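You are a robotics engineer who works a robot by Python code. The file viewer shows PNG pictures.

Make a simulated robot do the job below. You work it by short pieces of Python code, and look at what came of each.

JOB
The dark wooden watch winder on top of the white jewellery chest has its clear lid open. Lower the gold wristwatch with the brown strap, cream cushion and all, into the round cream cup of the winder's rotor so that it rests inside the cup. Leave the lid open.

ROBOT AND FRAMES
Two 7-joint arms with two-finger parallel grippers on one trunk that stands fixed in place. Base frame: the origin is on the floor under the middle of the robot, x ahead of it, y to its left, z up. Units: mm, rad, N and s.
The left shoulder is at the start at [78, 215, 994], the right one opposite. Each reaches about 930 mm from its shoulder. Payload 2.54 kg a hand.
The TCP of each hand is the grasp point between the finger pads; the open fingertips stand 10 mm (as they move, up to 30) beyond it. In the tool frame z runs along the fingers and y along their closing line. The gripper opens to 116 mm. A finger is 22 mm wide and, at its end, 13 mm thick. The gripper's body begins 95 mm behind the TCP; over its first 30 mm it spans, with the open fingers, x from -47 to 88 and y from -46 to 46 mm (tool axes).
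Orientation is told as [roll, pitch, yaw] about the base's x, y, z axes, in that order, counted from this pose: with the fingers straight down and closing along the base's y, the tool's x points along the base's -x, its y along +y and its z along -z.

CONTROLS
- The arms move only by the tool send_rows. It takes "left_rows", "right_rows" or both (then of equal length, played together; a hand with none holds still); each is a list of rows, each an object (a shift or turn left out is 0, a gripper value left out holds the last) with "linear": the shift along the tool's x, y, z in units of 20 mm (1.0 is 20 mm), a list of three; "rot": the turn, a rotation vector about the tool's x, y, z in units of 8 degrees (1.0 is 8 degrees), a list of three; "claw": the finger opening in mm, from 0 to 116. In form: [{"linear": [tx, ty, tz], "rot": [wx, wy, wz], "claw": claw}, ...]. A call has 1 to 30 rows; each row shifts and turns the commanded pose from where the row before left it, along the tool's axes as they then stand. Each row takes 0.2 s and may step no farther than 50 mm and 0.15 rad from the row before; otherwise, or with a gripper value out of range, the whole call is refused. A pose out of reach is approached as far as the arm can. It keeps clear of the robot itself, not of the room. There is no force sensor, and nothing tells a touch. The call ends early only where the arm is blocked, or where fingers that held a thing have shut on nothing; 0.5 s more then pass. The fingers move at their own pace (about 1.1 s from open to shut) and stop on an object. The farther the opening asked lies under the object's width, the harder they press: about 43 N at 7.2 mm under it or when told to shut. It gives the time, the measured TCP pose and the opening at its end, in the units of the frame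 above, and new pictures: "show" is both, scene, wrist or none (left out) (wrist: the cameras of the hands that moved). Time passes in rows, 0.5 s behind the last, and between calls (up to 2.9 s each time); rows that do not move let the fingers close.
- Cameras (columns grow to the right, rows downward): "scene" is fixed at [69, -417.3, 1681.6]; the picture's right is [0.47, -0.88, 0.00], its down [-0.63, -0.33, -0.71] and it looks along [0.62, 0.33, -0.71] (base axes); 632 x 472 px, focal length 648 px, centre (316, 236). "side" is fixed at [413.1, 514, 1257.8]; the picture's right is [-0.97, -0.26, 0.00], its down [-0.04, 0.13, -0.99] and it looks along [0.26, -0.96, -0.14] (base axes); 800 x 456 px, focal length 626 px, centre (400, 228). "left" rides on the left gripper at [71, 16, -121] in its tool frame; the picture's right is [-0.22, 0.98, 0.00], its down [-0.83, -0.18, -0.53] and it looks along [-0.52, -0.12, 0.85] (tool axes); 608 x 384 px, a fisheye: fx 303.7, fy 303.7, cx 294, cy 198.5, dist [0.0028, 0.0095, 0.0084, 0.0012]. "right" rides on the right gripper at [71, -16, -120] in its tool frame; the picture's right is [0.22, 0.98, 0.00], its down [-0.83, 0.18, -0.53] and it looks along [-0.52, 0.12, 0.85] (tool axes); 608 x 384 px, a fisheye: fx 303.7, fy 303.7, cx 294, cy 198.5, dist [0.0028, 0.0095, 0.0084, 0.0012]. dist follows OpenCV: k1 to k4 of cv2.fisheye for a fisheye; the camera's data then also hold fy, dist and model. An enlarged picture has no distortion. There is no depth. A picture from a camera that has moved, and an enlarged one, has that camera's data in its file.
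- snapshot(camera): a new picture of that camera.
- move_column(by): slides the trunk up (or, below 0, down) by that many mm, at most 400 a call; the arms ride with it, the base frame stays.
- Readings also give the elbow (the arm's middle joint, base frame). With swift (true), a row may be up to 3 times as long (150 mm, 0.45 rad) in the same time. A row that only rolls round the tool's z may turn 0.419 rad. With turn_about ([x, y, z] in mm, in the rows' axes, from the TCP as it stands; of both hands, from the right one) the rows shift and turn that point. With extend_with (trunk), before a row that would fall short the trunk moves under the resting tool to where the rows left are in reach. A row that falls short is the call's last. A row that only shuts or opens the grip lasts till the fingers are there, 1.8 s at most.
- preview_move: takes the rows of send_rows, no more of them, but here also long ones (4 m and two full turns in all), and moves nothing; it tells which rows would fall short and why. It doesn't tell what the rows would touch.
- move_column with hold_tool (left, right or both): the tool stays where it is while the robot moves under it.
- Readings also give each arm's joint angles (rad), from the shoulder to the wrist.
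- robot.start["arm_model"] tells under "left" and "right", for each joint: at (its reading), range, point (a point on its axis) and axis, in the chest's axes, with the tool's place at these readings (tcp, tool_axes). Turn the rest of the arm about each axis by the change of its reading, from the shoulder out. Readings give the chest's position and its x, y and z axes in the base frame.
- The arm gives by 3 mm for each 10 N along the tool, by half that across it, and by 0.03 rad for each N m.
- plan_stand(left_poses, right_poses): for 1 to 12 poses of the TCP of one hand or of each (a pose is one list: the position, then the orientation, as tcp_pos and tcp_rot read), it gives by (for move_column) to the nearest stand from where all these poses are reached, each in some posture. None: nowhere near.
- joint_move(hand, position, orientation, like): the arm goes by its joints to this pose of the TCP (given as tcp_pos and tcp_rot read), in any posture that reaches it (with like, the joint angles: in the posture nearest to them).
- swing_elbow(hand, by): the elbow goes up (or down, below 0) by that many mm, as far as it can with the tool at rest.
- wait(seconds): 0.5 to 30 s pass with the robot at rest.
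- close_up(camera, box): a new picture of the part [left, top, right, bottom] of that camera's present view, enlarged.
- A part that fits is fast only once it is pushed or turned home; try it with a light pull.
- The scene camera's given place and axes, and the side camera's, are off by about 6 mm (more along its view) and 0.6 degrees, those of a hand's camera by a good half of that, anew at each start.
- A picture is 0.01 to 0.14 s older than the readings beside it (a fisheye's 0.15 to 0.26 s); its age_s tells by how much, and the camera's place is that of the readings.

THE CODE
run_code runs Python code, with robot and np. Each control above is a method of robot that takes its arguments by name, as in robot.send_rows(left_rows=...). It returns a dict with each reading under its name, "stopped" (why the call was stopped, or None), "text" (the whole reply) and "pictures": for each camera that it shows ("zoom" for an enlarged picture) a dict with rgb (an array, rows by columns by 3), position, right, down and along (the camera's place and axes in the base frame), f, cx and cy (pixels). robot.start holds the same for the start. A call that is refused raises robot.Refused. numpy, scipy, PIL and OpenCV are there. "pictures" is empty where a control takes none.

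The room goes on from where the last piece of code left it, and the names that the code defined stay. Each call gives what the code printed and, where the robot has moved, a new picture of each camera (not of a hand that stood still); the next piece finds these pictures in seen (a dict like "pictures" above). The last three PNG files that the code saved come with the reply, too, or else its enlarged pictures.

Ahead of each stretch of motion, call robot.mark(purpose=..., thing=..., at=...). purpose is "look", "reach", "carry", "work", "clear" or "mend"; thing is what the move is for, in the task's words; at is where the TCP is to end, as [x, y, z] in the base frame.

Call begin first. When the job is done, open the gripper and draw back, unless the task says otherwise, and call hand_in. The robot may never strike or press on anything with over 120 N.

Request:
begin()

```text
The code runs in /workdir/runs/start0.
time: 0.0
left_tcp_pos: [331.8, -32.8, 1216.5]
left_tcp_rot: [0.0, 0.0, -0.001]
left_finger_gap: 115.8
left_joint angles: [2.592, 0.183, -1.504, 1.276, -0.6, 2.011, -1.778]
left_elbow: [258.1, 257.4, 1290.6]
right_tcp_pos: [311.0, -263.3, 1216.0]
right_tcp_rot: [0.001, 0.001, -0.002]
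right_finger_gap: 115.7
right_joint angles: [0.168, 2.553, 0.552, 1.574, -0.431, 2.011, -2.635]
right_elbow: [44.6, -398.0, 1289.5]
trunk travel left (down, up): [-231.0, 58.0]
chest position: [47.5, -1.7, 994.0]
chest axes: [[1.0, -0.0004, 0.0], [0.0004, 1.0, 0.0], [0.0, 0.0, 1.0]]
at 0 s; pictures: scene, right, left, side
```

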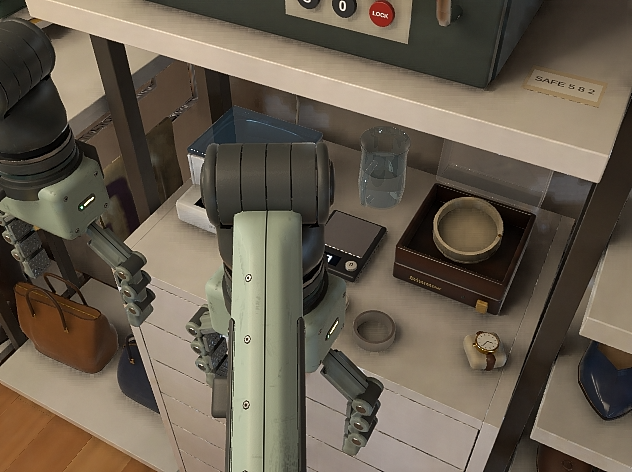

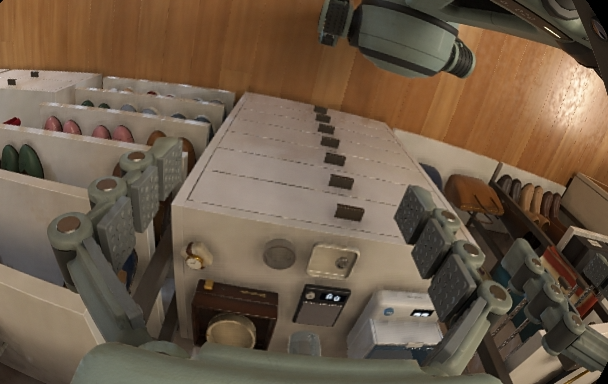

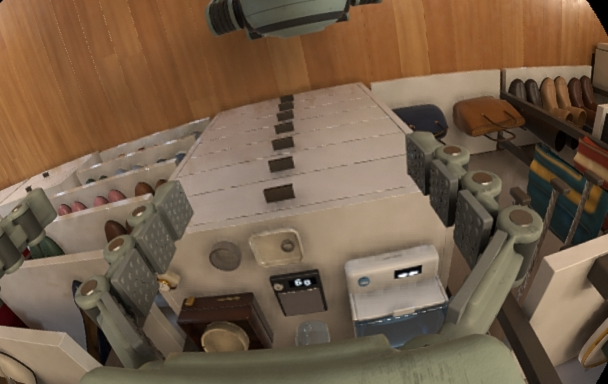

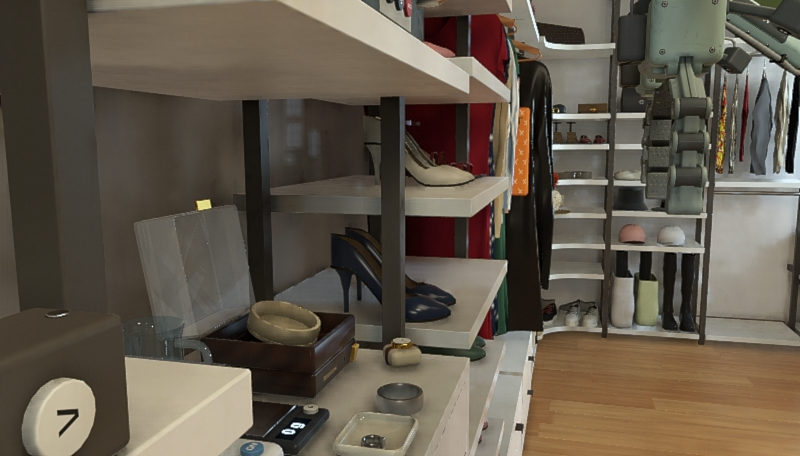

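```python
print(robot.start.keys())
print(robot.start['text'])
print(robot.start['arm_model'])
from PIL import Image
Z={}
def zoom(name,cam,box):
    r=robot.close_up(camera=cam,box=box)
    p=r['pictures']['zoom']; Z[name]=p
    Image.fromarray(p['rgb']).save(name+'.png')
    print(name,{k:v for k,v in p.items() if k!='rgb'},p['rgb'].shape)
    return p
zoom('sc_watch','scene',[440,310,540,385])
zoom('sd_watch','side',[355,322,455,382])
zoom('sc_cup','scene',[390,165,550,285])
```

```text
dict_keys(['stopped', 'text', 'time', 'left_tcp_pos', 'left_tcp_rot', 'left_finger_gap', 'left_joint angles', 'left_elbow', 'right_tcp_pos', 'right_tcp_rot', 'right_finger_gap', 'right_joint angles', 'right_elbow', 'trunk travel left (down, up)', 'chest position', 'chest axes', 'pictures', 'arm_model'])
time: 0.0
left_tcp_pos: [331.8, -32.8, 1216.5]
left_tcp_rot: [0.0, 0.0, -0.001]
left_finger_gap: 115.8
left_joint angles: [2.592, 0.183, -1.504, 1.276, -0.6, 2.011, -1.778]
left_elbow: [258.1, 257.4, 1290.6]
right_tcp_pos: [311.0, -263.3, 1216.0]
right_tcp_rot: [0.001, 0.001, -0.002]
right_finger_gap: 115.7
right_joint angles: [0.168, 2.553, 0.552, 1.574, -0.431, 2.011, -2.635]
right_elbow: [44.6, -398.0, 1289.5]
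trunk travel left (down, up): [-231.0, 58.0]
chest position: [47.5, -1.7, 994.0]
chest axes: [[1.0, -0.0004, 0.0], [0.0004, 1.0, 0.0], [0.0, 0.0, 1.0]]
{'left': {'at': [2.59146, 0.18326, -1.50465, 1.27549, -0.60039, 2.00992, -1.77867], 'range': [[-1.15192, 2.96706], [-0.40143, 2.56563], [-2.56563, 2.56563], [0.03491, 2.51327], [-2.86234, 2.86234], [-2.00713, 2.00713], [-3.00197, 3.00197]], 'point': [[30.0, 150.6, 0.0], [30.0, 215.0, 0.0], [84.0, 234.1, 88.0], [210.7, 259.2, 297.2], [240.6, 172.0, 358.4], [283.7, -32.7, 456.7], [283.7, -32.8, 401.7]], 'axis': [[0.0, -1.0, 0.0], [-0.8525, 0.0, 0.5228], [-0.514, -0.1823, -0.8382], [0.8569, -0.0651, -0.5113], [-0.1866, 0.8856, -0.4253], [0.9785, 0.2061, 0.0], [-0.0001, 0.0002, 1.0]], 'slides': [False, False, False, False, False, False, False], 'tcp': [283.7, -32.8, 221.7], 'tool_axes': [[-1.0, 0.0003, -0.0001], [0.0003, 1.0, -0.0002], [0.0001, -0.0002, -1.0]]}, 'right': {'at': [0.16773, 2.55307, 0.55187, 1.57516, -0.43162, 2.00992, -2.63492], 'range': [[-1.15192, 2.96706], [-0.40143, 2.56563], [-2.56563, 2.56563], [0.03491, 2.51327], [-2.86234, 2.86234], [-2.00713, 2.00713], [-3.00197, 3.00197]], 'point': [[30.0, -150.6, 0.0], [30.0, -215.0, 0.0], [15.4, -273.3, 86.1], [-2.8, -400.6, 295.6], [80.6, -363.9, 358.4], [263.6, -262.5, 456.8], [263.7, -262.5, 401.8]], 'axis': [[0.0, -1.0, 0.0], [-0.986, 0.0, -0.167], [-0.1389, -0.5551, 0.8201], [-0.5959, 0.7083, 0.3785], [0.7916, 0.4385, 0.4256], [-0.4846, 0.8748, 0.0], [0.0004, 0.0002, -1.0]], 'slides': [False, False, False, False, False, False, False], 'tcp': [263.7, -262.5, 221.8], 'tool_axes': [[-1.0, 0.0008, -0.0004], [0.0008, 1.0, 0.0002], [0.0004, 0.0002, -1.0]]}}
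sc_watch {'position': array([  69. , -417.3, 1681.6]), 'right': array([ 0.4679, -0.8838,  0.    ]), 'down': array([-0.6261, -0.3315, -0.7057]), 'along': array([ 0.6237,  0.3302, -0.7085]), 'f': 4080.6, 'cx': -779.0, 'cy': -465.7, 'age_s': 0.039} (472, 632, 3)
sd_watch {'position': array([ 413.1,  514. , 1257.8]), 'right': array([-0.9663, -0.2575,  0.    ]), 'down': array([-0.0358,  0.1342, -0.9903]), 'along': array([ 0.255 , -0.9569, -0.1389]), 'f': 4760.8, 'cx': 362.0, 'cy': -714.4, 'age_s': 0.046} (456, 800, 3)
sc_cup {'position': array([  69. , -417.3, 1681.6]), 'right': array([ 0.4679, -0.8838,  0.    ]), 'down': array([-0.6261, -0.3315, -0.7057]), 'along': array([ 0.6237,  0.3302, -0.7085]), 'f': 2550.4, 'cx': -289.7, 'cy': 279.3, 'age_s': 0.039} (472, 632, 3)
at 0 s; pictures: sc_watch.png, sd_watch.png, sc_cup.png
```

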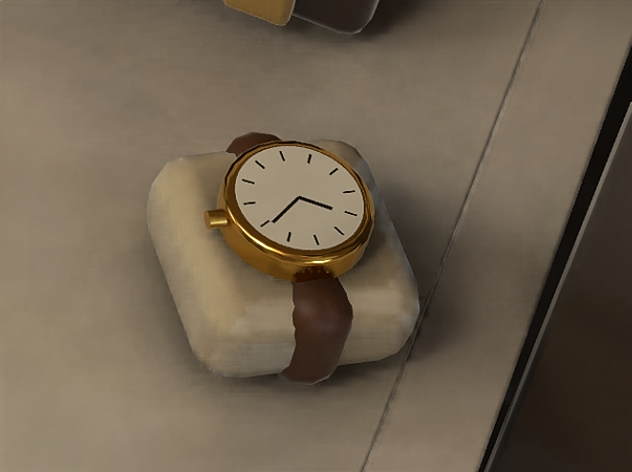

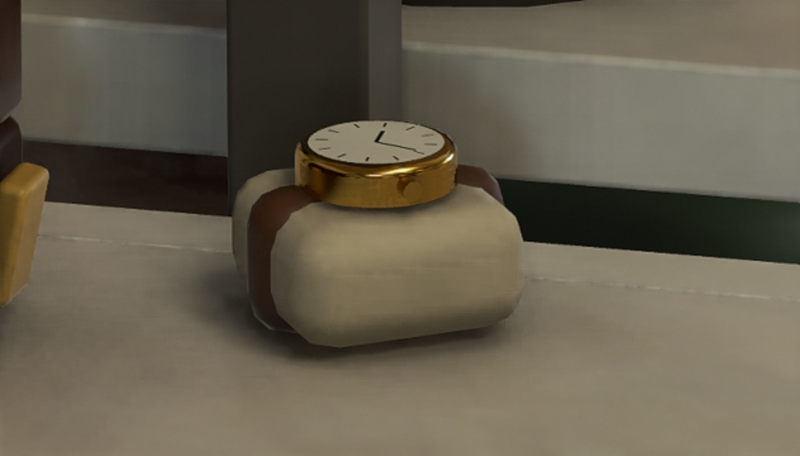

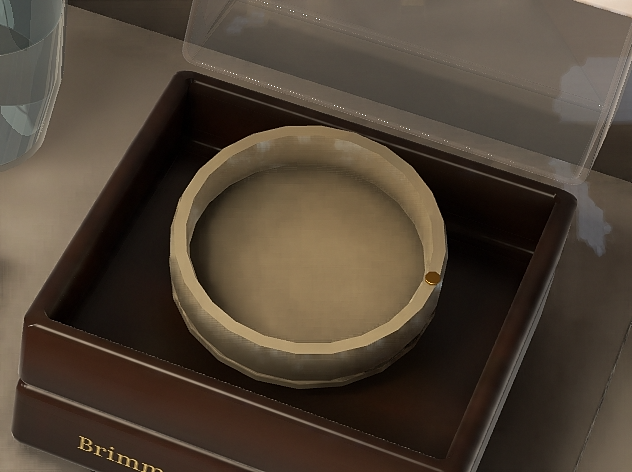

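```python
zoom('sd_cup','side',[220,280,360,360])
zoom('r_watch','right',[165,225,245,285])
zoom('r_cup','right',[180,270,300,360])
for c,p in robot.start['pictures'].items(): print(c,{k:v for k,v in p.items() if k!='rgb'})
```

```text
sd_cup {'position': array([ 413.1,  514. , 1257.8]), 'right': array([-0.9663, -0.2575,  0.    ]), 'down': array([-0.0358,  0.1342, -0.9903]), 'along': array([ 0.255 , -0.9569, -0.1389]), 'f': 3570.6, 'cx': 1027.0, 'cy': -296.4, 'age_s': 0.046} (456, 800, 3)
r_watch {'position': array([ 240.8, -277.2, 1336.3]), 'right': array([-0.2139,  0.9769, -0.    ]), 'down': array([0.826 , 0.1809, 0.5339]), 'along': array([ 0.5215,  0.1142, -0.8455]), 'f': 2013.1, 'cx': 936.1, 'cy': -98.7, 'age_s': 0.213} (608, 608, 3)
r_cup {'position': array([ 240.8, -277.2, 1336.3]), 'right': array([-0.2139,  0.9769, -0.    ]), 'down': array([0.826 , 0.1809, 0.5339]), 'along': array([ 0.5215,  0.1142, -0.8455]), 'f': 1325.1, 'cx': 578.8, 'cy': -265.4, 'age_s': 0.213} (608, 608, 3)
scene {'position': array([  69. , -417.3, 1681.6]), 'right': array([ 0.4679, -0.8838,  0.    ]), 'down': array([-0.6261, -0.3315, -0.7057]), 'along': array([ 0.6237,  0.3302, -0.7085]), 'f': 648.4, 'cx': 316.0, 'cy': 236.0, 'age_s': 0.039}
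right {'position': array([ 240.8, -277.2, 1336.3]), 'right': array([-0.2139,  0.9769, -0.    ]), 'down': array([0.826 , 0.1809, 0.5339]), 'along': array([ 0.5215,  0.1142, -0.8455]), 'f': 303.7, 'cx': 294.0, 'cy': 198.5, 'fy': 303.7, 'dist': array([0.0028, 0.0095, 0.0084, 0.0012]), 'model': 'fisheye', 'age_s': 0.213}
left {'position': array([ 260.2,  -17.4, 1335.9]), 'right': array([ 2.148e-01,  9.766e-01, -8.000e-04]), 'down': array([ 0.8261, -0.1813,  0.5337]), 'along': array([ 0.521 , -0.1152, -0.8457]), 'f': 303.7, 'cx': 294.0, 'cy': 198.5, 'fy': 303.7, 'dist': array([0.0028, 0.0095, 0.0084, 0.0012]), 'model': 'fisheye', 'age_s': 0.237}
side {'position': array([ 413.1,  514. , 1257.8]), 'right': array([-0.9663, -0.2575,  0.    ]), 'down': array([-0.0358,  0.1342, -0.9903]), 'along': array([ 0.255 , -0.9569, -0.1389]), 'f': 626.4, 'cx': 400.0, 'cy': 228.0, 'age_s': 0.046}
at 0 s; pictures: sd_cup.png, r_watch.png, r_cup.png
```

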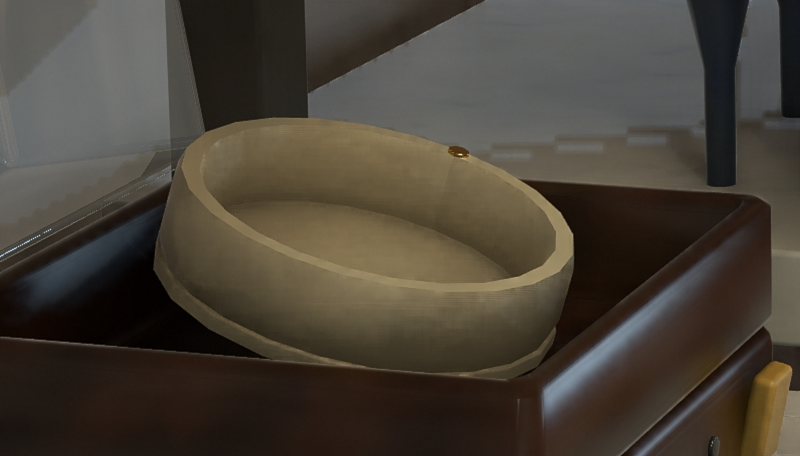

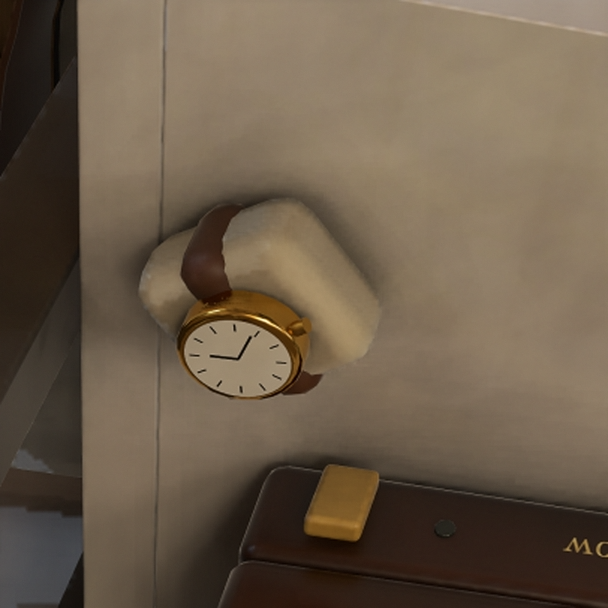

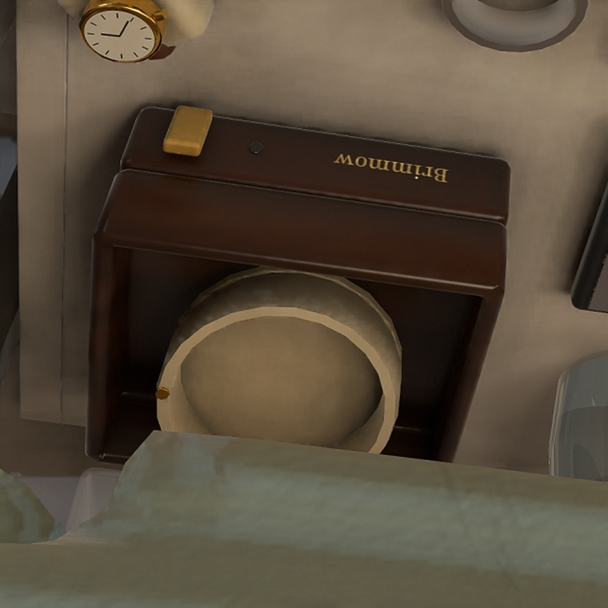

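```python
def ray(p,u,v):
    d=p['along']+p['right']*(u-p['cx'])/p['f']+p['down']*(v-p['cy'])/p['f']
    return np.array(p['position'],float),d/np.linalg.norm(d)
def tri(obs):
    A=np.zeros((3,3));b=np.zeros(3);rs=[]
    for n,u,v in obs:
        o,d=ray(Z[n],u,v);M=np.eye(3)-np.outer(d,d);A+=M;b+=M@o;rs.append((o,M))
    x=np.linalg.solve(A,b)
    return x.round(1),[round(float(np.linalg.norm(M@(x-o))),1) for o,M in rs]
def proj(p,X):
    d=np.array(X)-p['position'];z=d@p['along']
    return np.stack([p['cx']+p['f']*(d@p['right'])/z,p['cy']+p['f']*(d@p['down'])/z],-1)
def onz(n,u,v,z):
    o,d=ray(Z[n],u,v);return (o+d*(z-o[2])/d[2]).round(1)
print('dial',tri([('sc_watch',299,198),('sd_watch',378,143),('r_watch',239,358)]))
print('dial',tri([('sc_watch',299,198),('sd_watch',378,143)]))
print('dial',tri([('r_watch',239,358),('sd_watch',378,143)]))
print('dot',tri([('sc_cup',432,277),('sd_cup',458,151),('r_cup',162,393)]))
print('dot',tri([('sc_cup',432,277),('sd_cup',458,151)]))
print('dot',tri([('r_cup',162,393),('sd_cup',458,151)]))
zoom('l_cup','left',[150,265,280,360])
zoom('sd_all','side',[100,60,520,400])
zoom('sc_all','scene',[330,100,632,440])
```

```text
dial (array([ 646.1, -376.1,  954.8]), [6.6, 1.0, 5.8])
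dial (array([ 645.2, -379.3,  952.2]), [3.4, 3.4])
dial (array([ 647.1, -372.3,  958. ]), [1.8, 1.8])
dot (array([ 795.3, -337.4, 1008.9]), [5.8, 0.8, 5.4])
dot (array([ 795.3, -340.1, 1006. ]), [2.8, 2.8])
dot (array([ 795.9, -334.6, 1011.5]), [2.1, 2.1])
l_cup {'position': array([ 260.2,  -17.4, 1335.9]), 'right': array([ 2.148e-01,  9.766e-01, -8.000e-04]), 'down': array([ 0.8261, -0.1813,  0.5337]), 'along': array([ 0.521 , -0.1152, -0.8457]), 'f': 1161.2, 'cx': 662.3, 'cy': -197.1, 'age_s': 0.237} (608, 608, 3)
sd_all {'position': array([ 413.1,  514. , 1257.8]), 'right': array([-0.9663, -0.2575,  0.    ]), 'down': array([-0.0358,  0.1342, -0.9903]), 'along': array([ 0.255 , -0.9569, -0.1389]), 'f': 840.1, 'cx': 520.7, 'cy': 225.3, 'age_s': 0.046} (456, 800, 3)
sc_all {'position': array([  69. , -417.3, 1681.6]), 'right': array([ 0.4679, -0.8838,  0.    ]), 'down': array([-0.6261, -0.3315, -0.7057]), 'along': array([ 0.6237,  0.3302, -0.7085]), 'f': 900.1, 'cx': 193.3, 'cy': 188.8, 'age_s': 0.039} (472, 632, 3)
at 0 s; pictures: l_cup.png, sd_all.png, sc_all.png
```

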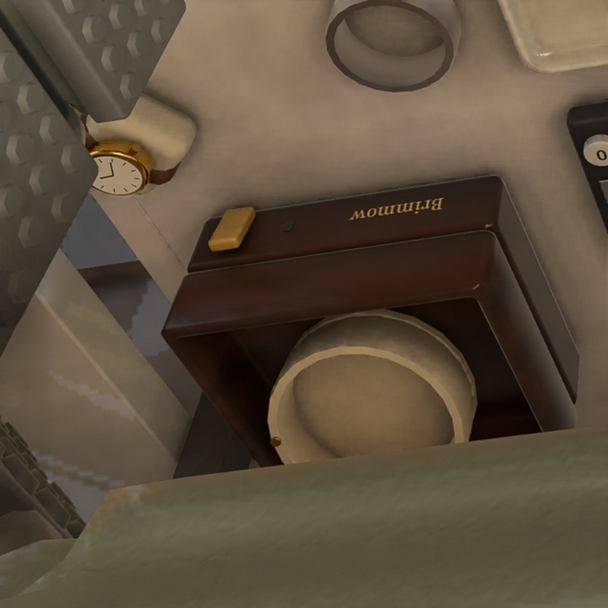

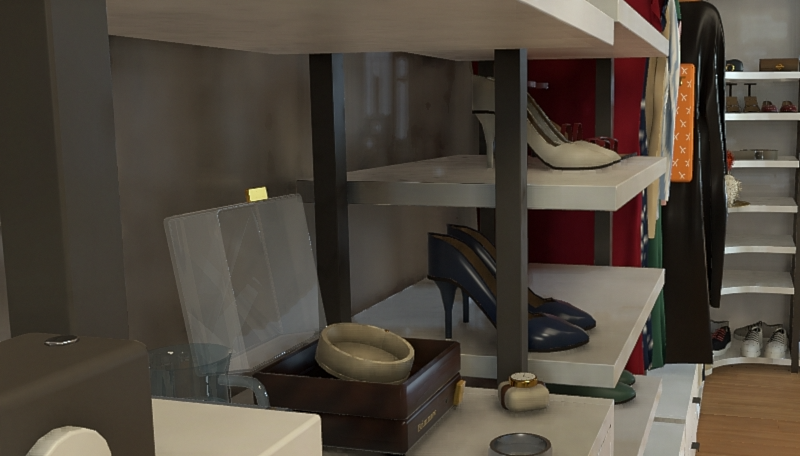

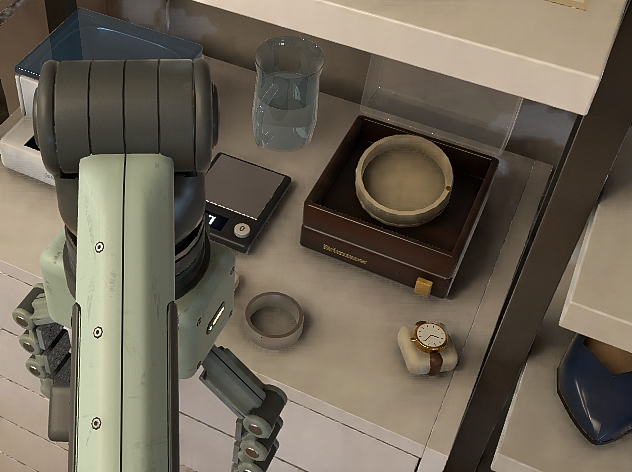

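```python
Z['scene']=robot.start['pictures']['scene'];Z['side']=robot.start['pictures']['side']
print('shelf corner top',tri([('scene',609,157),('side',469,73)]))
print('shelf corner bot',tri([('scene',599,182),('side',469,92)]))
zoom('sd_shelf','side',[340,20,540,134])
zoom('sc_post','scene',[440,110,632,472])
zoom('sc_front','scene',[380,240,520,345])
```

```text
shelf corner top (array([ 557. , -432. , 1353.1]), [4.0, 4.0])
shelf corner bot (array([ 556.7, -432.2, 1325.9]), [3.6, 3.6])
sd_shelf {'position': array([ 413.1,  514. , 1257.8]), 'right': array([-0.9663, -0.2575,  0.    ]), 'down': array([-0.0358,  0.1342, -0.9903]), 'along': array([ 0.255 , -0.9569, -0.1389]), 'f': 2505.7, 'cx': 240.0, 'cy': 832.0, 'age_s': 0.046} (456, 800, 3)
sc_post {'position': array([  69. , -417.3, 1681.6]), 'right': array([ 0.4679, -0.8838,  0.    ]), 'down': array([-0.6261, -0.3315, -0.7057]), 'along': array([ 0.6237,  0.3302, -0.7085]), 'f': 845.4, 'cx': 220.0, 'cy': 164.3, 'age_s': 0.039} (472, 632, 3)
sc_front {'position': array([  69. , -417.3, 1681.6]), 'right': array([ 0.4679, -0.8838,  0.    ]), 'down': array([-0.6261, -0.3315, -0.7057]), 'along': array([ 0.6237,  0.3302, -0.7085]), 'f': 2914.7, 'cx': -286.4, 'cy': -18.0, 'age_s': 0.039} (472, 632, 3)
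at 0 s; pictures: sd_shelf.png, sc_post.png, sc_front.png
```

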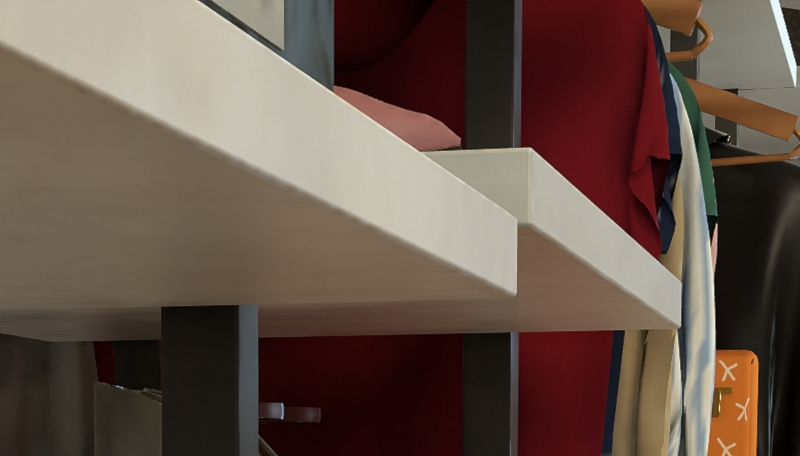

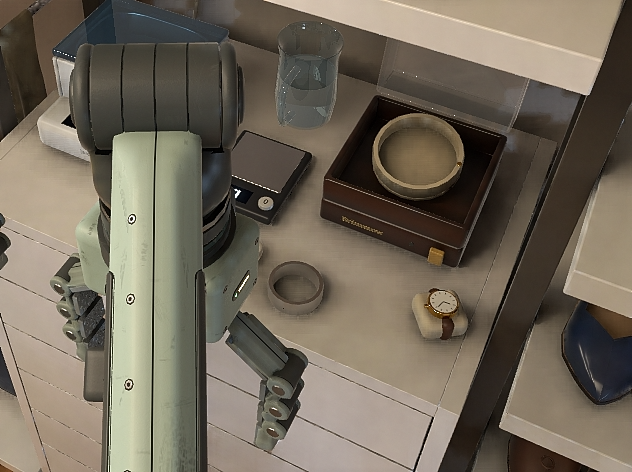

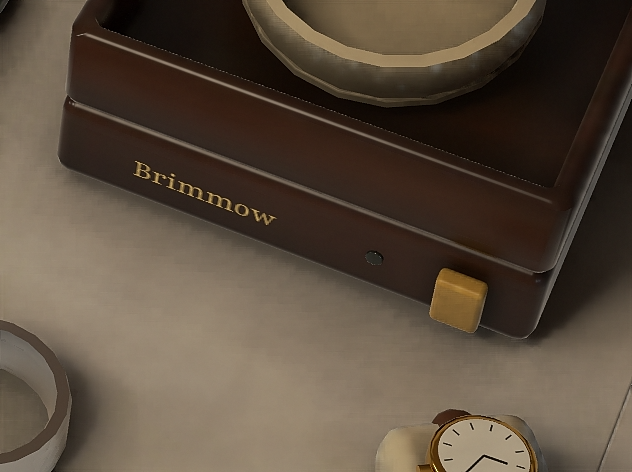

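```python
zoom('r_mid','right',[250,190,450,340])
zoom('l_mid','left',[235,180,450,330])
zoom('sd_mid','side',[230,330,490,456])
```

```text
r_mid {'position': array([ 240.8, -277.2, 1336.3]), 'right': array([-0.2139,  0.9769, -0.    ]), 'down': array([0.826 , 0.1809, 0.5339]), 'along': array([ 0.5215,  0.1142, -0.8455]), 'f': 790.7, 'cx': 124.2, 'cy': 96.6, 'age_s': 0.213} (608, 608, 3)
l_mid {'position': array([ 260.2,  -17.4, 1335.9]), 'right': array([ 2.148e-01,  9.766e-01, -8.000e-04]), 'down': array([ 0.8261, -0.1813,  0.5337]), 'along': array([ 0.521 , -0.1152, -0.8457]), 'f': 746.5, 'cx': 156.6, 'cy': 138.6, 'age_s': 0.237} (608, 608, 3)
sd_mid {'position': array([ 413.1,  514. , 1257.8]), 'right': array([-0.9663, -0.2575,  0.    ]), 'down': array([-0.0358,  0.1342, -0.9903]), 'along': array([ 0.255 , -0.9569, -0.1389]), 'f': 1927.5, 'cx': 523.1, 'cy': -245.5, 'age_s': 0.046} (456, 800, 3)
at 0 s; pictures: r_mid.png, l_mid.png, sd_mid.png
```

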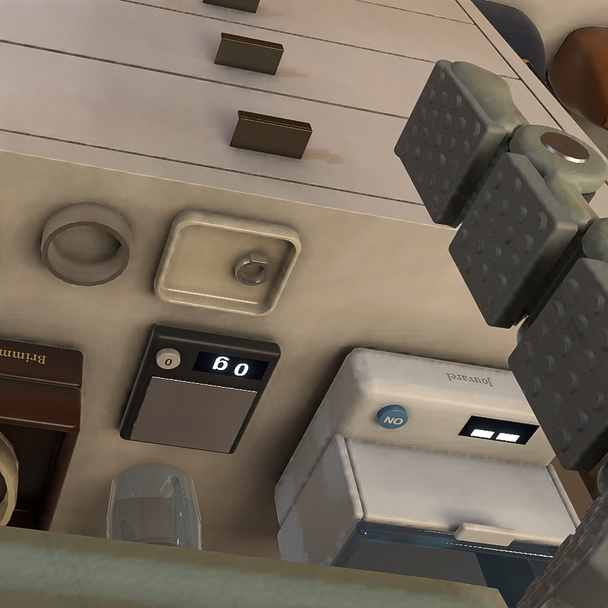

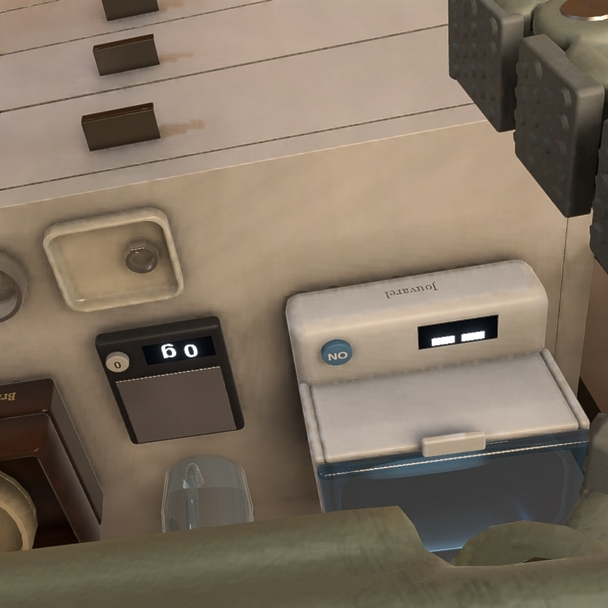

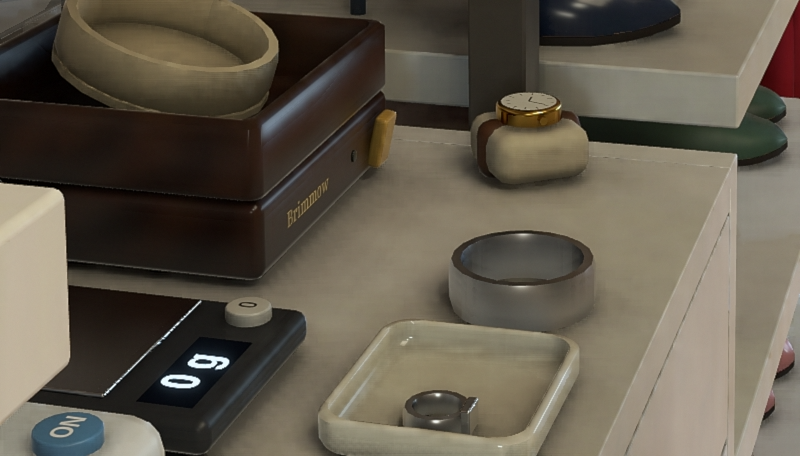

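```python
from scipy.optimize import least_squares
from scipy.spatial.transform import Rotation as Ro
feats={
'dial':[('sc_watch',299,198),('sd_watch',378,143),('r_watch',239,358),('l_cup',113,175)],
'dot':[('sc_cup',432,277),('sd_cup',458,151),('r_cup',162,393),('l_cup',276,441)],
'led':[('sc_front',374,258),('sd_cup',714,446),('r_watch',444,527),('l_cup',288,227)],
'btn':[('sc_all',242,230),('sd_mid',248,305),('r_mid',168,360),('l_mid',117,364)],
'on':[('sd_mid',68,428),('r_mid',393,420),('l_mid',338,356)],
'bangle':[('sc_all',272,314),('sd_mid',522,257),('r_mid',86,252),('l_cup',390,42)],
'corner':[('sc_post',459,415),('sd_mid',736,154)],
'shelf':[('sc_all',587,114),('sd_shelf',517,295)],
}
def camof(n): 
    return 'scene' if n.startswith('sc') else 'side' if n.startswith('s') else 'right' if n.startswith('r') else 'left'
cams=['scene','side','right','left']
def corr(p,c):
    B=np.stack([p['right'],p['down'],p['along']],1)
    B2=B@Ro.from_rotvec(c[3:]).as_matrix()
    q=dict(p);q['position']=p['position']+B@c[:3];q['right'],q['down'],q['along']=B2.T
    return q
RAW=dict(Z)
def ba(feats):
    global C
    names=list(feats)
    X0=np.array([tri(feats[n])[0] for n in names])
    def res(x):
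        cs=x[:24].reshape(4,6);X=x[24:].reshape(-1,3);r=[]
        for i,c in enumerate(cams):
            s=1 if i<2 else .55
            r+=list(cs[i,:3]/(np.array([3.5,3.5,6])*s))+list(cs[i,3:]/(np.radians(.4)*s))
        for n,P in zip(names,X):
            for im,u,v in feats[n]:
                q=corr(RAW[im],cs[cams.index(camof(im))])
                r+=list((proj(q,P)-[u,v])/1.5)
        return np.array(r)
    s=least_squares(res,np.r_[np.zeros(24),X0.ravel()],x_scale=np.r_[np.tile([1,1,1,.002,.002,.002],4),np.ones(X0.size)])
    C=dict(zip(cams,s.x[:24].reshape(4,6)))
    cov=np.linalg.inv(s.jac.T@s.jac)
    for c in cams:print(c,C[c][:3].round(1),np.degrees(C[c][3:]).round(2))
    P=dict(zip(names,s.x[24:].reshape(-1,3)))
    for i,n in enumerate(names):print(n,P[n].round(1),np.sqrt(np.diag(cov)[24+3*i:27+3*i]).round(1))
    print('cost',s.cost,np.abs(s.fun[24:]).max())
    for n in RAW: Z[n]=corr(RAW[n],C[camof(n)])
    return P
P=ba(feats)
def zoom(name,cam,box,save=True):
    r=robot.close_up(camera=cam,box=box)
    p=r['pictures']['zoom']; RAW[name]=p; Z[name]=corr(p,C[cam])
    if save: Image.fromarray(p['rgb']).save(name+'.png')
    return Z[name]
# cup rim
outer={'sc_cup':[(170,238),(180,196),(209,158),(250,134),(290,126),(330,127),(372,141),(410,166),(436,201),(447,245),(438,292),(407,328),(367,347),(320,354),(270,350),(226,331),(190,297)],
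'sd_cup':[(183,160),(206,133),(270,118),(350,121),(420,135),(500,168),(558,208),(573,240),(560,270),(520,285),(450,292),(380,283),(300,262),(230,227),(192,190)],
'r_cup':[(165,366),(200,327),(260,307),(320,315),(375,349),(398,400),(158,410)],
'l_cup':[(270,420),(280,380),(320,351),(370,347),(420,362),(460,395),(470,430)]}
inner={'sc_cup':[(187,240),(198,197),(225,163),(262,142),(320,137),(365,150),(400,174),(423,206),(431,245),(420,291),(395,318),(358,337),(315,342),(270,337),(230,317),(199,283)],
'sd_cup':[(201,165),(222,137),(280,124),(350,127),(420,142),(495,174),(545,210),(556,238),(540,266),(500,279),(450,282),(380,273),(300,250),(240,219),(208,190)],
'r_cup':[(180,365),(210,331),(262,316),(320,325),(365,354),(384,400)]}
def nrm(a,b): 
    n=np.array([a,b,1.]);return n/np.linalg.norm(n)
def rres(x):
    c=x[:3];n=nrm(x[3],x[4]);r=[]
    for S,R in((outer,x[5]),(inner,x[6])):
        for im,pts in S.items():
            for u,v in pts:
                o,d=ray(Z[im],u,v);X=o+d*((c-o)@n)/(d@n);r.append(np.linalg.norm(X-c)-R)
    return r
s=least_squares(rres,[795,-290,1008,-.3,0,48,44],loss='soft_l1')
cupc=s.x[:3];cupn=nrm(*s.x[3:5]);print(s.x.round(2),cupn,np.degrees(np.arccos(cupn[2])),np.std(s.fun))
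```

```text
scene [ 0.1 -3.   5.6] [ 0.31 -0.01  0.05]
side [ 1.9  0.2 -4.2] [ 0.09 -0.07  0.2 ]
right [-0.4 -1.7 -0.8] [ 0.17 -0.06  0.02]
left [0.3 1.2 0.7] [-0.09  0.04  0.06]
dial [ 646.6 -374.7  956.6] [3.7 2.7 3.8]
dot [ 796.2 -336.4 1010.4] [4.6 2.6 3.6]
led [ 718.5 -318.4  941.9] [4.1 2.5 3.9]
btn [ 699.3 -144.9  942.7] [3.7 2.1 3.6]
on [688.2  19.  975. ] [3.3 2.3 3.3]
bangle [ 609.3 -223.5  939.6] [3.2 2.1 3.7]
corner [ 551.2 -427.3  919.8] [3.4 3.2 4.2]
shelf [ 556.1 -429.3 1327.7] [3.2 2.8 2.5]
cost 8.22110384306628 1.4844174385043136
[ 7.95910e+02 -2.88340e+02  1.01007e+03 -3.10000e-01 -0.00000e+00
  5.05700e+01  4.54600e+01] [-2.91784535e-01 -7.19542648e-05  9.56484072e-01] 16.964824314364275 0.8335534105453635
at 0 s; pictures: none, as the robot has not moved
```

```python
sil={'sc_watch':[(148,200),(152,181),(168,161),(190,155),(226,151),(330,140),(355,148),(400,240),(418,290),(419,320),(405,348),(385,359),(340,366),(280,374),(235,378),(210,370),(195,352),(170,290),(150,230)],
'sd_watch':[(232,215),(238,185),(262,172),(292,168),(518,220),(524,260),(520,300),(505,320),(450,332),(340,347),(310,343),(240,275)],
'r_watch':[(138,290),(142,265),(160,243),(190,229),(250,205),(275,198),(297,201),(340,248),(378,300),(381,325),(368,352),(340,368),(143,308),(170,335)]}
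def sdf(X,h,r):
    q=np.abs(X)-(h-r);return np.linalg.norm(np.maximum(q,0),axis=-1)+np.minimum(q.max(-1),0)-r
def cres(x):
    c=x[:3];Rz=Ro.from_euler('z',x[3]).as_matrix();r=[]
    for im,pts in sil.items():
        for u,v in pts:
            o,d=ray(Z[im],u,v);t=(c-o)@d+np.linspace(-50,50,401)
            r.append(sdf((o+t[:,None]*d-c)@Rz,x[4:7],x[7]).min())
    return r
s=least_squares(cres,[646,-375,934,.6,27,25,14,9],diff_step=None)
print(s.x.round(2),np.degrees(s.x[3]),np.std(s.fun))
cush=s.x
print('strap',onz('sc_watch',316,280,949),onz('sc_watch',255,140,948),'crown',tri([('sc_watch',207,219),('sd_watch',412,189),('r_watch',304,325)]))
# floor of cup
fl={'sc_cup':[(205,210),(230,183),(270,167),(310,165),(350,173),(385,192),(410,220)],'sd_cup':[(232,206),(290,201),(350,207),(420,224),(470,247),(508,274)]}
for dep in (18,20,22,24,26,28):
    c=cupc-dep*cupn;r=[]
    for im,pts in fl.items():
        for u,v in pts:
            o,d=ray(Z[im],u,v);X=o+d*((c-o)@cupn)/(d@cupn);r.append(np.linalg.norm(X-c))
    print(dep,np.round(r,1))
def ony(n,u,v,y):
    o,d=ray(Z[n],u,v);return (o+d*(y-o[1])/d[1]).round(1)
print('post',ony('sd_mid',470,100,-432),ony('sd_mid',526,50,-432),ony('sd_mid',540,50,-462),ony('sd_shelf',162,307,-432),ony('sd_shelf',238,307,-432))
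print('lid',ony('sd_all',165,218,-205),ony('sd_all',300,194,-372),ony('sd_all',257,190,-288),ony('sd_all',205,385,-205),ony('sd_all',325,335,-372))
print('box',tri([('sc_cup',24,320),('sd_cup',528,385),('r_cup',503,290)]),tri([('sc_front',570,200),('sd_cup',766,200),('r_cup',95,238)]))
```

```text
[ 6.4701e+02 -3.7489e+02  9.3464e+02  6.2000e-01  2.5130e+01  2.4840e+01
  1.2660e+01  9.2100e+00] 35.63320892035553 0.30246269530328873
strap [ 633.5 -384.1  949. ] [ 664.1 -361.   948. ] crown (array([ 635.2, -359. ,  952.9]), [0.4, 0.2, 0.4])
18 [43.8 44.8 44.4 43.7 44.  44.3 44.3 40.2 37.1 35.6 36.5 37.4 39.7]
20 [44.4 45.7 45.5 45.  45.2 45.3 45.  42.6 41.1 40.4 41.1 41.1 42. ]
22 [45.  46.7 46.7 46.3 46.4 46.4 45.8 45.4 45.3 45.2 45.8 45.1 44.7]
24 [45.6 47.6 47.9 47.6 47.7 47.4 46.6 48.6 49.5 50.  50.6 49.2 47.7]
26 [46.3 48.6 49.1 48.8 48.9 48.5 47.4 51.9 53.9 54.8 55.3 53.4 50.9]
28 [47.  49.6 50.3 50.1 50.1 49.6 48.2 55.5 58.4 59.6 60.1 57.7 54.4]
post [ 694.5 -432.   935.3] [ 663.5 -432.   965.1] [ 663.7 -462.   956.4] [ 695.1 -432.  1326.6] [ 664.6 -432.  1325.9]
lid [ 976.9 -205.  1149.9] [ 919.  -372.  1159.2] [ 922.9 -288.  1171.8] [ 941.3 -205.   977.4] [ 893.  -372.   989.2]
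box (array([ 720.7, -205.5,  994.3]), [0.5, 0.9, 0.5]) (array([ 722.8, -371.2,  993.4]), [1.0, 1.3, 0.3])
at 0 s; pictures: none, as the robot has not moved
```

```python
zoom('sc_lg','scene',[0,130,200,340])
zoom('sc_rg','scene',[170,270,400,470])
zoom('sd_g','side',[560,0,800,230])
print('neigh shelf',tri([('sd_all',613,197),('sc_post',569,275)]),tri([('sd_all',613,211),('sc_post',563,292)]))
print('neigh shelf low',tri([('sd_mid',737,77),('sc_post',504,412)]))
```

```text
neigh shelf (array([ 560.3, -464.5, 1154.7]), [0.0, 0.0]) (array([ 559.2, -465.5, 1136.9]), [1.4, 1.4])
neigh shelf low (array([ 556.3, -463.6,  948.9]), [0.3, 0.3])
at 0 s; pictures: sc_lg.png, sc_rg.png, sd_g.png
```

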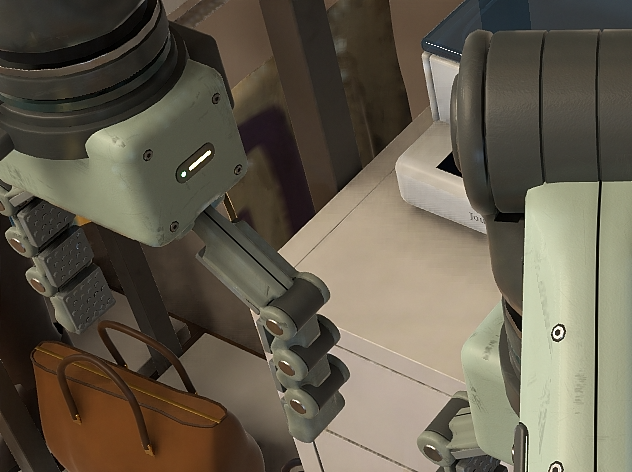

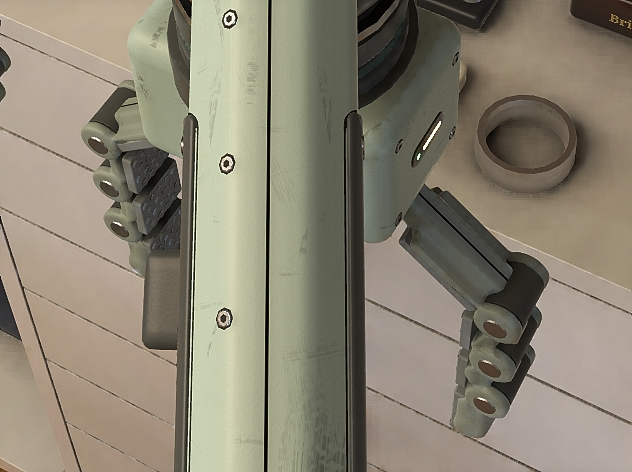

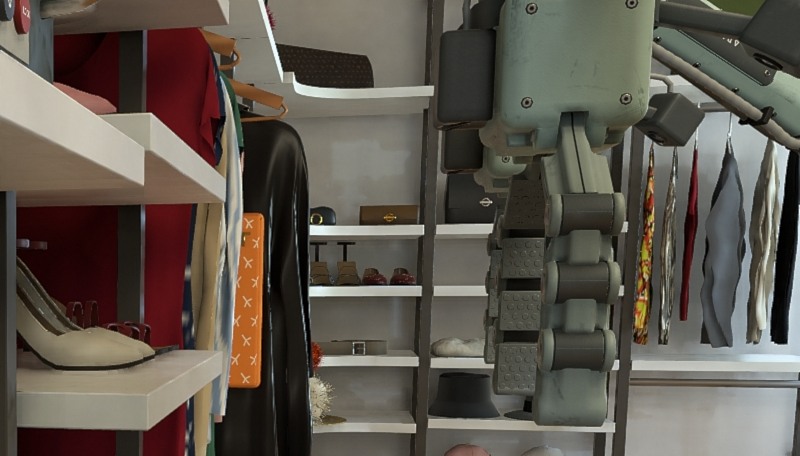

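```python
def onx(n,u,v,x):
    o,d=ray(Z[n],u,v);return (o+d*(x-o[0])/d[0]).round(1)
T=np.array([311,-263.3,1216.])
for nm,uv,xx in [('pin1',(493,327),-14),('pin2',(489,368),-14),('pin3',(485,406),-14),('k1 out',(521,335),-14),('k3 out',(508,414),-14),('tip out',(476,437),-11),('tip in',(452,429),-11),('L1',(96,145),-14),('L2',(108,188),-14),('L3',(118,229),-14)]:
    print(nm,(onx('sc_rg',*uv,311+xx)-T).round(1))
T=np.array([331.8,-32.8,1216.5])
for nm,uv,yy in [('k1',(548,213),75),('k1',(626,213),75),('k2',(545,282),75),('k3',(540,350),75),('k3',(616,350),75),('tip',(534,425),66),('tip',(606,425),66),('body',(497,125),46),('body',(648,115),46),('box',(437,125),20),('cam',(700,125),16),('cam',(680,147),16)]:
    print(nm,(ony('sd_g',*uv,-32.8+yy)-T).round(1))
zoom('r_f1','right',[30,120,210,300])
zoom('r_f2','right',[370,170,540,340])
```

```text
pin1 [-14.  -67.8  60.2]
pin2 [-14.  -67.7  36. ]
pin3 [-14.  -67.5  11.9]
k1 out [-14.  -76.7  62.8]
k3 out [-14.  -75.5  13.8]
tip out [-11.  -64.2 -17.4]
tip in [-11.  -55.4 -20. ]
L1 [-14.   75.1  59.7]
L2 [-14.   74.   36.5]
L3 [-14.   73.6  12.4]
k1 [ 9.7 75.  64.1]
k1 [-15.3  75.   63.7]
k2 [ 9.4 75.  40.2]
k3 [ 9.8 75.  16.3]
k3 [-14.9  75.   16.6]
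tip [  9.1  66.  -11.5]
tip [-14.9  66.  -10.8]
body [24.7 46.  98. ]
body [-26.2  46.   99.7]
box [ 44.2  20.  101.6]
cam [-50.6  16.   98.8]
cam [-44.3  16.   90.9]
at 0 s; pictures: r_f1.png, r_f2.png
```

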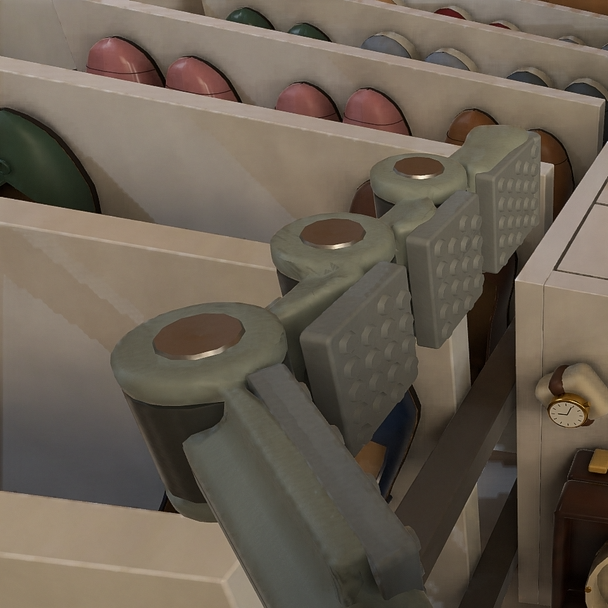

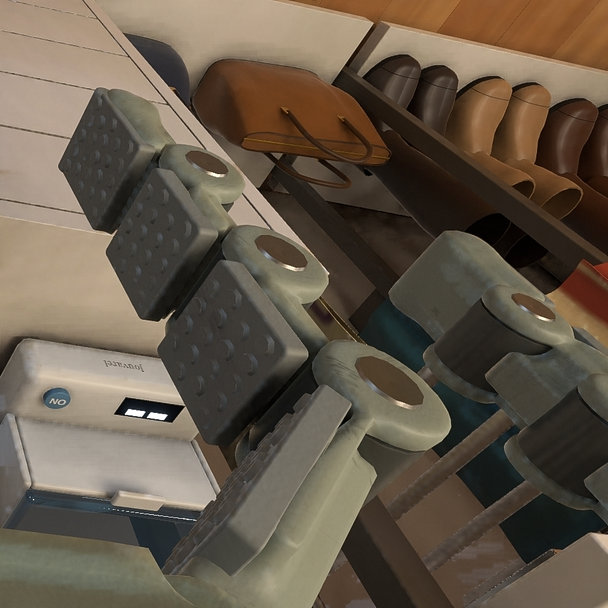

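```python
from scipy.spatial.transform import Slerp
R0=np.diag([-1.,1,-1])
def Rof(rpy): return Ro.from_euler('xyz',rpy).as_matrix()@R0
def pose(r): return np.array(r['right_tcp_pos'],float),Rof(r['right_tcp_rot'])
def mkrows(p,R,poses,claws=None):
    rows=[]
    for i,(q,Q) in enumerate(poses):
        row={'linear':list(map(float,R.T@(q-p)/20)),'rot':list(map(float,np.degrees(Ro.from_matrix(R.T@Q).as_rotvec())/8))}
        if claws is not None and claws[i] is not None: row['claw']=float(claws[i])
        rows.append(row);p,R=q,Q
    return rows
from math import comb
def bez(ctrl,N,ease=.7):
    ctrl=np.array(ctrl,float);n=len(ctrl)-1;t=np.linspace(0,1,400)
    B=sum(comb(n,k)*((1-t)**(n-k)*t**k)[:,None]*ctrl[k] for k in range(n+1))
    L=np.r_[0,np.cumsum(np.linalg.norm(np.diff(B,axis=0),axis=1))];L/=L[-1]
    u=np.arange(1,N+1)/N;s=(1-ease)*u+ease*(3*u*u-2*u**3)
    return np.stack([np.interp(s,L,B[:,k]) for k in range(3)],1),s
def slerp(Ra,Rb,s): return Slerp([0,1],Ro.from_matrix([Ra,Rb]))(np.clip(s,0,1)).as_matrix()
last=robot.start
p,R=pose(last)
lean=np.radians(14)
Rg=Rof([0,-lean,cush[3]-np.pi/2]);print(Rg.round(3))
cc=cush[:3].copy()
pre=cc-Rg[:,2]*80;print('pre',pre)
pts,s=bez([p,[370,-280,1030],[470,-310,1010],pre],16)
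Rs=slerp(R,Rg,s)
for q,Q in zip(pts,Rs):
    w=q-235*Q[:,2];print(q.round(0),w.round(0),round(np.hypot(max(556-w[0],0),max(1326-w[2],0))))
rows1=mkrows(p,R,list(zip(pts,Rs)),[None]*4+[72]*12)
print(robot.preview_move(right_rows=rows1)['text'])
print('switch',tri([('sc_front',453,307),('r_watch',342,495),('sd_cup',773,425)]))
```

```text
[[-0.565  0.813  0.141]
 [ 0.789  0.583 -0.197]
 [-0.242  0.    -0.97 ]]
pre [ 635.73690472 -359.15607763 1012.26388069]
[ 315. -264. 1205.] [ 313. -264. 1440.] 243
[ 321. -266. 1188.] [ 317. -264. 1423.] 239
[ 329. -268. 1167.] [ 323. -265. 1402.] 233
[ 341. -272. 1142.] [ 332. -266. 1377.] 224
[ 356. -276. 1115.] [ 344. -268. 1350.] 212
[ 377. -282. 1089.] [ 361. -271. 1323.] 195
[ 402. -290. 1064.] [ 383. -275. 1298.] 176
[ 431. -298. 1045.] [ 409. -279. 1278.] 155
[ 464. -308. 1031.] [ 439. -285. 1263.] 133
[ 497. -318. 1021.] [ 469. -290. 1253.] 113
[ 529. -327. 1016.] [ 500. -296. 1247.] 97
[ 559. -336. 1014.] [ 528. -301. 1244.] 87
[ 585. -344. 1012.] [ 554. -305. 1242.] 84
[ 607. -351. 1012.] [ 575. -308. 1241.] 85
[ 625. -356. 1012.] [ 592. -311. 1241.] 85
[ 636. -359. 1012.] [ 603. -313. 1240.] 86
every row is in reach
switch (array([ 713.1, -347.7,  938.9]), [0.5, 1.1, 1.0])
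at 0 s; pictures: scene, side
```

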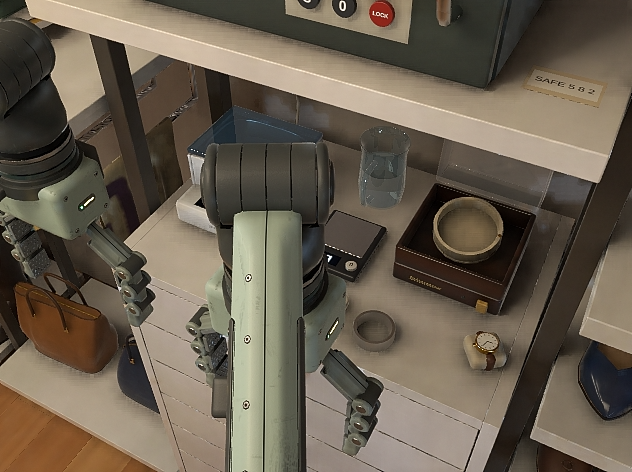

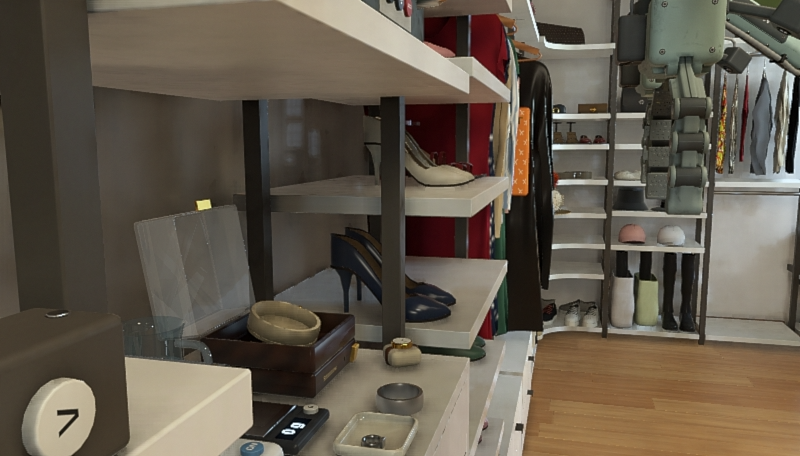

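```python
robot.mark(purpose='reach',thing='gold wristwatch on its cream cushion',at=[float(v) for v in (cc-Rg[:,2]*22)])
last=robot.send_rows(right_rows=rows1)
print(last['text'])
cmd=(pts[-1].copy(),Rs[-1].copy())
```

```text
time: 3.6
left_tcp_pos: [331.9, -33.0, 1216.5]
left_tcp_rot: [0.0, 0.0, -0.003]
left_finger_gap: 115.8
left_joint angles: [2.592, 0.183, -1.504, 1.278, -0.6, 2.009, -1.778]
left_elbow: [259.1, 262.8, 1291.5]
right_tcp_pos: [637.8, -359.8, 1012.3]
right_tcp_rot: [-0.003, -0.244, -0.949]
right_finger_gap: 71.3
right_joint angles: [-0.74, 2.498, 0.833, 1.21, -1.164, 1.597, -1.855]
right_elbow: [282.3, -413.5, 1199.6]
right joints allow a turn about the tool's z of: [4.887, -1.047]
trunk travel left (down, up): [-231.0, 58.0]
chest position: [47.1, -0.3, 994.4]
chest axes: [[1.0, 0.0, -0.0002], [0.0, 1.0, 0.0001], [0.0002, -0.0001, 1.0]]
at 4 s; pictures: scene, right, side
```

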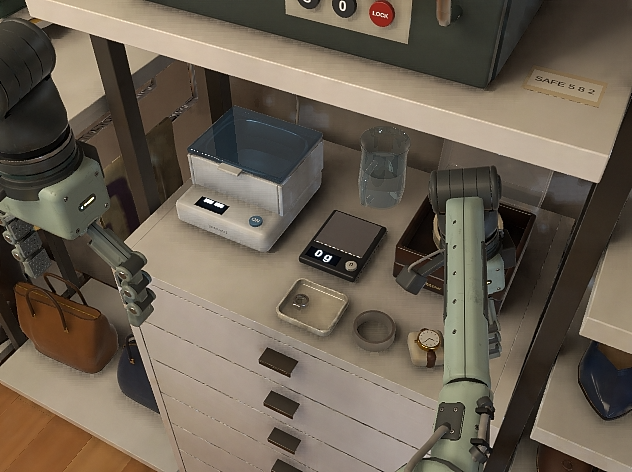

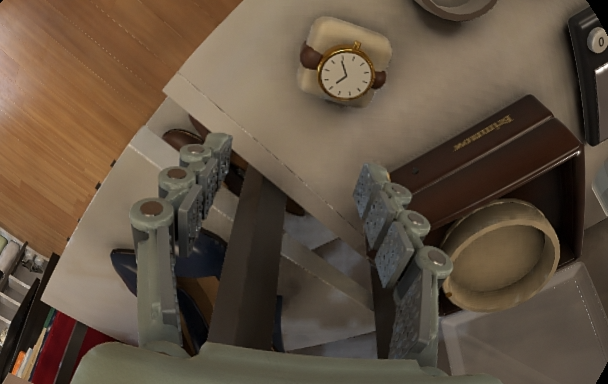

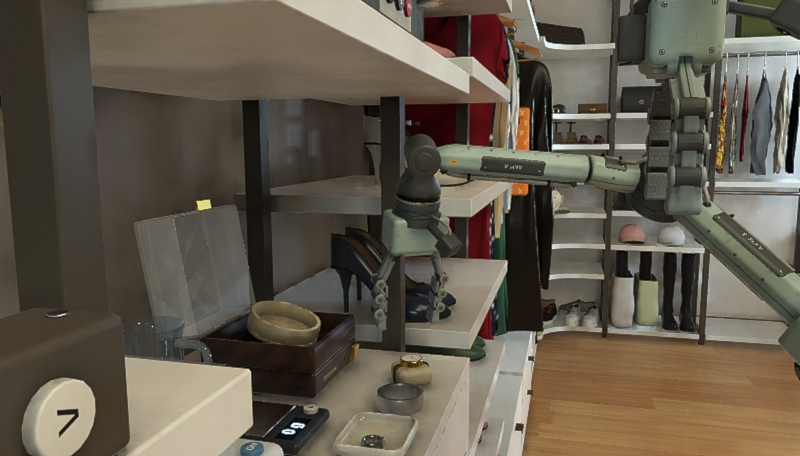

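```python
zoom('sc_w2','scene',[375,305,475,380])
zoom('sd_w2','side',[360,340,460,400])
zoom('r_w2','right',[280,0,410,125])
print(RAW['r_w2']['position'])
```

```text
[ 569.8 -289.1 1113. ]
at 4 s; pictures: sc_w2.png, sd_w2.png, r_w2.png
```

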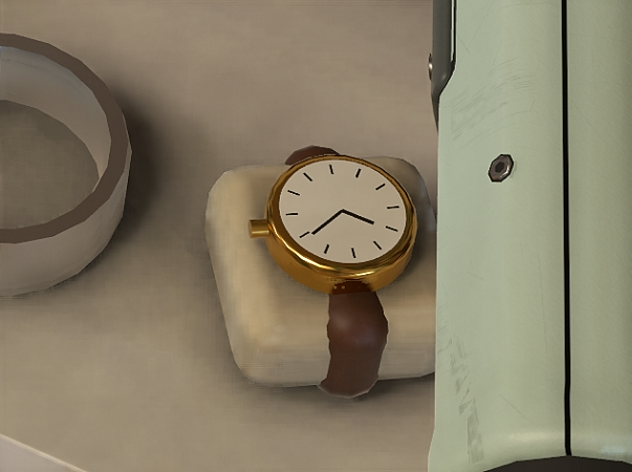

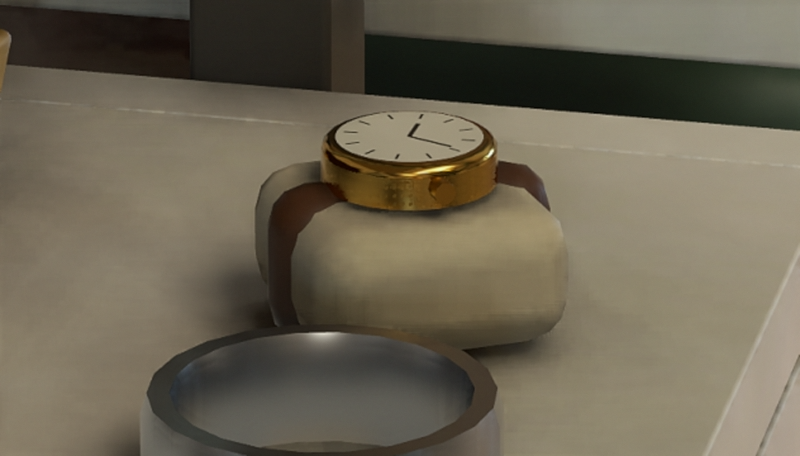

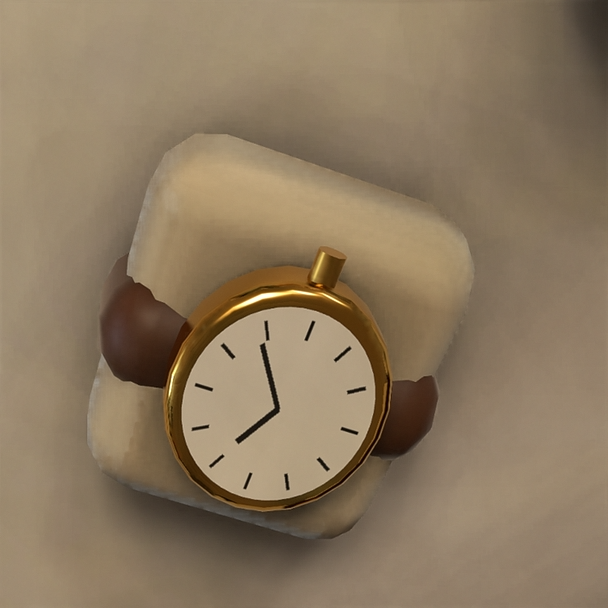

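```python
print('dial2',tri([('sc_w2',342,211),('sd_w2',409,136),('r_w2',278,408)]))
zoom('r_cup2','right',[425,185,575,325])
zoom('r_front2','right',[350,80,520,230])
zoom('sd_g2','side',[340,260,490,346])
```

```text
dial2 (array([ 619.5, -309.3,  956.7]), [7.8, 4.1, 10.5])
at 4 s; pictures: r_cup2.png, r_front2.png, sd_g2.png
```

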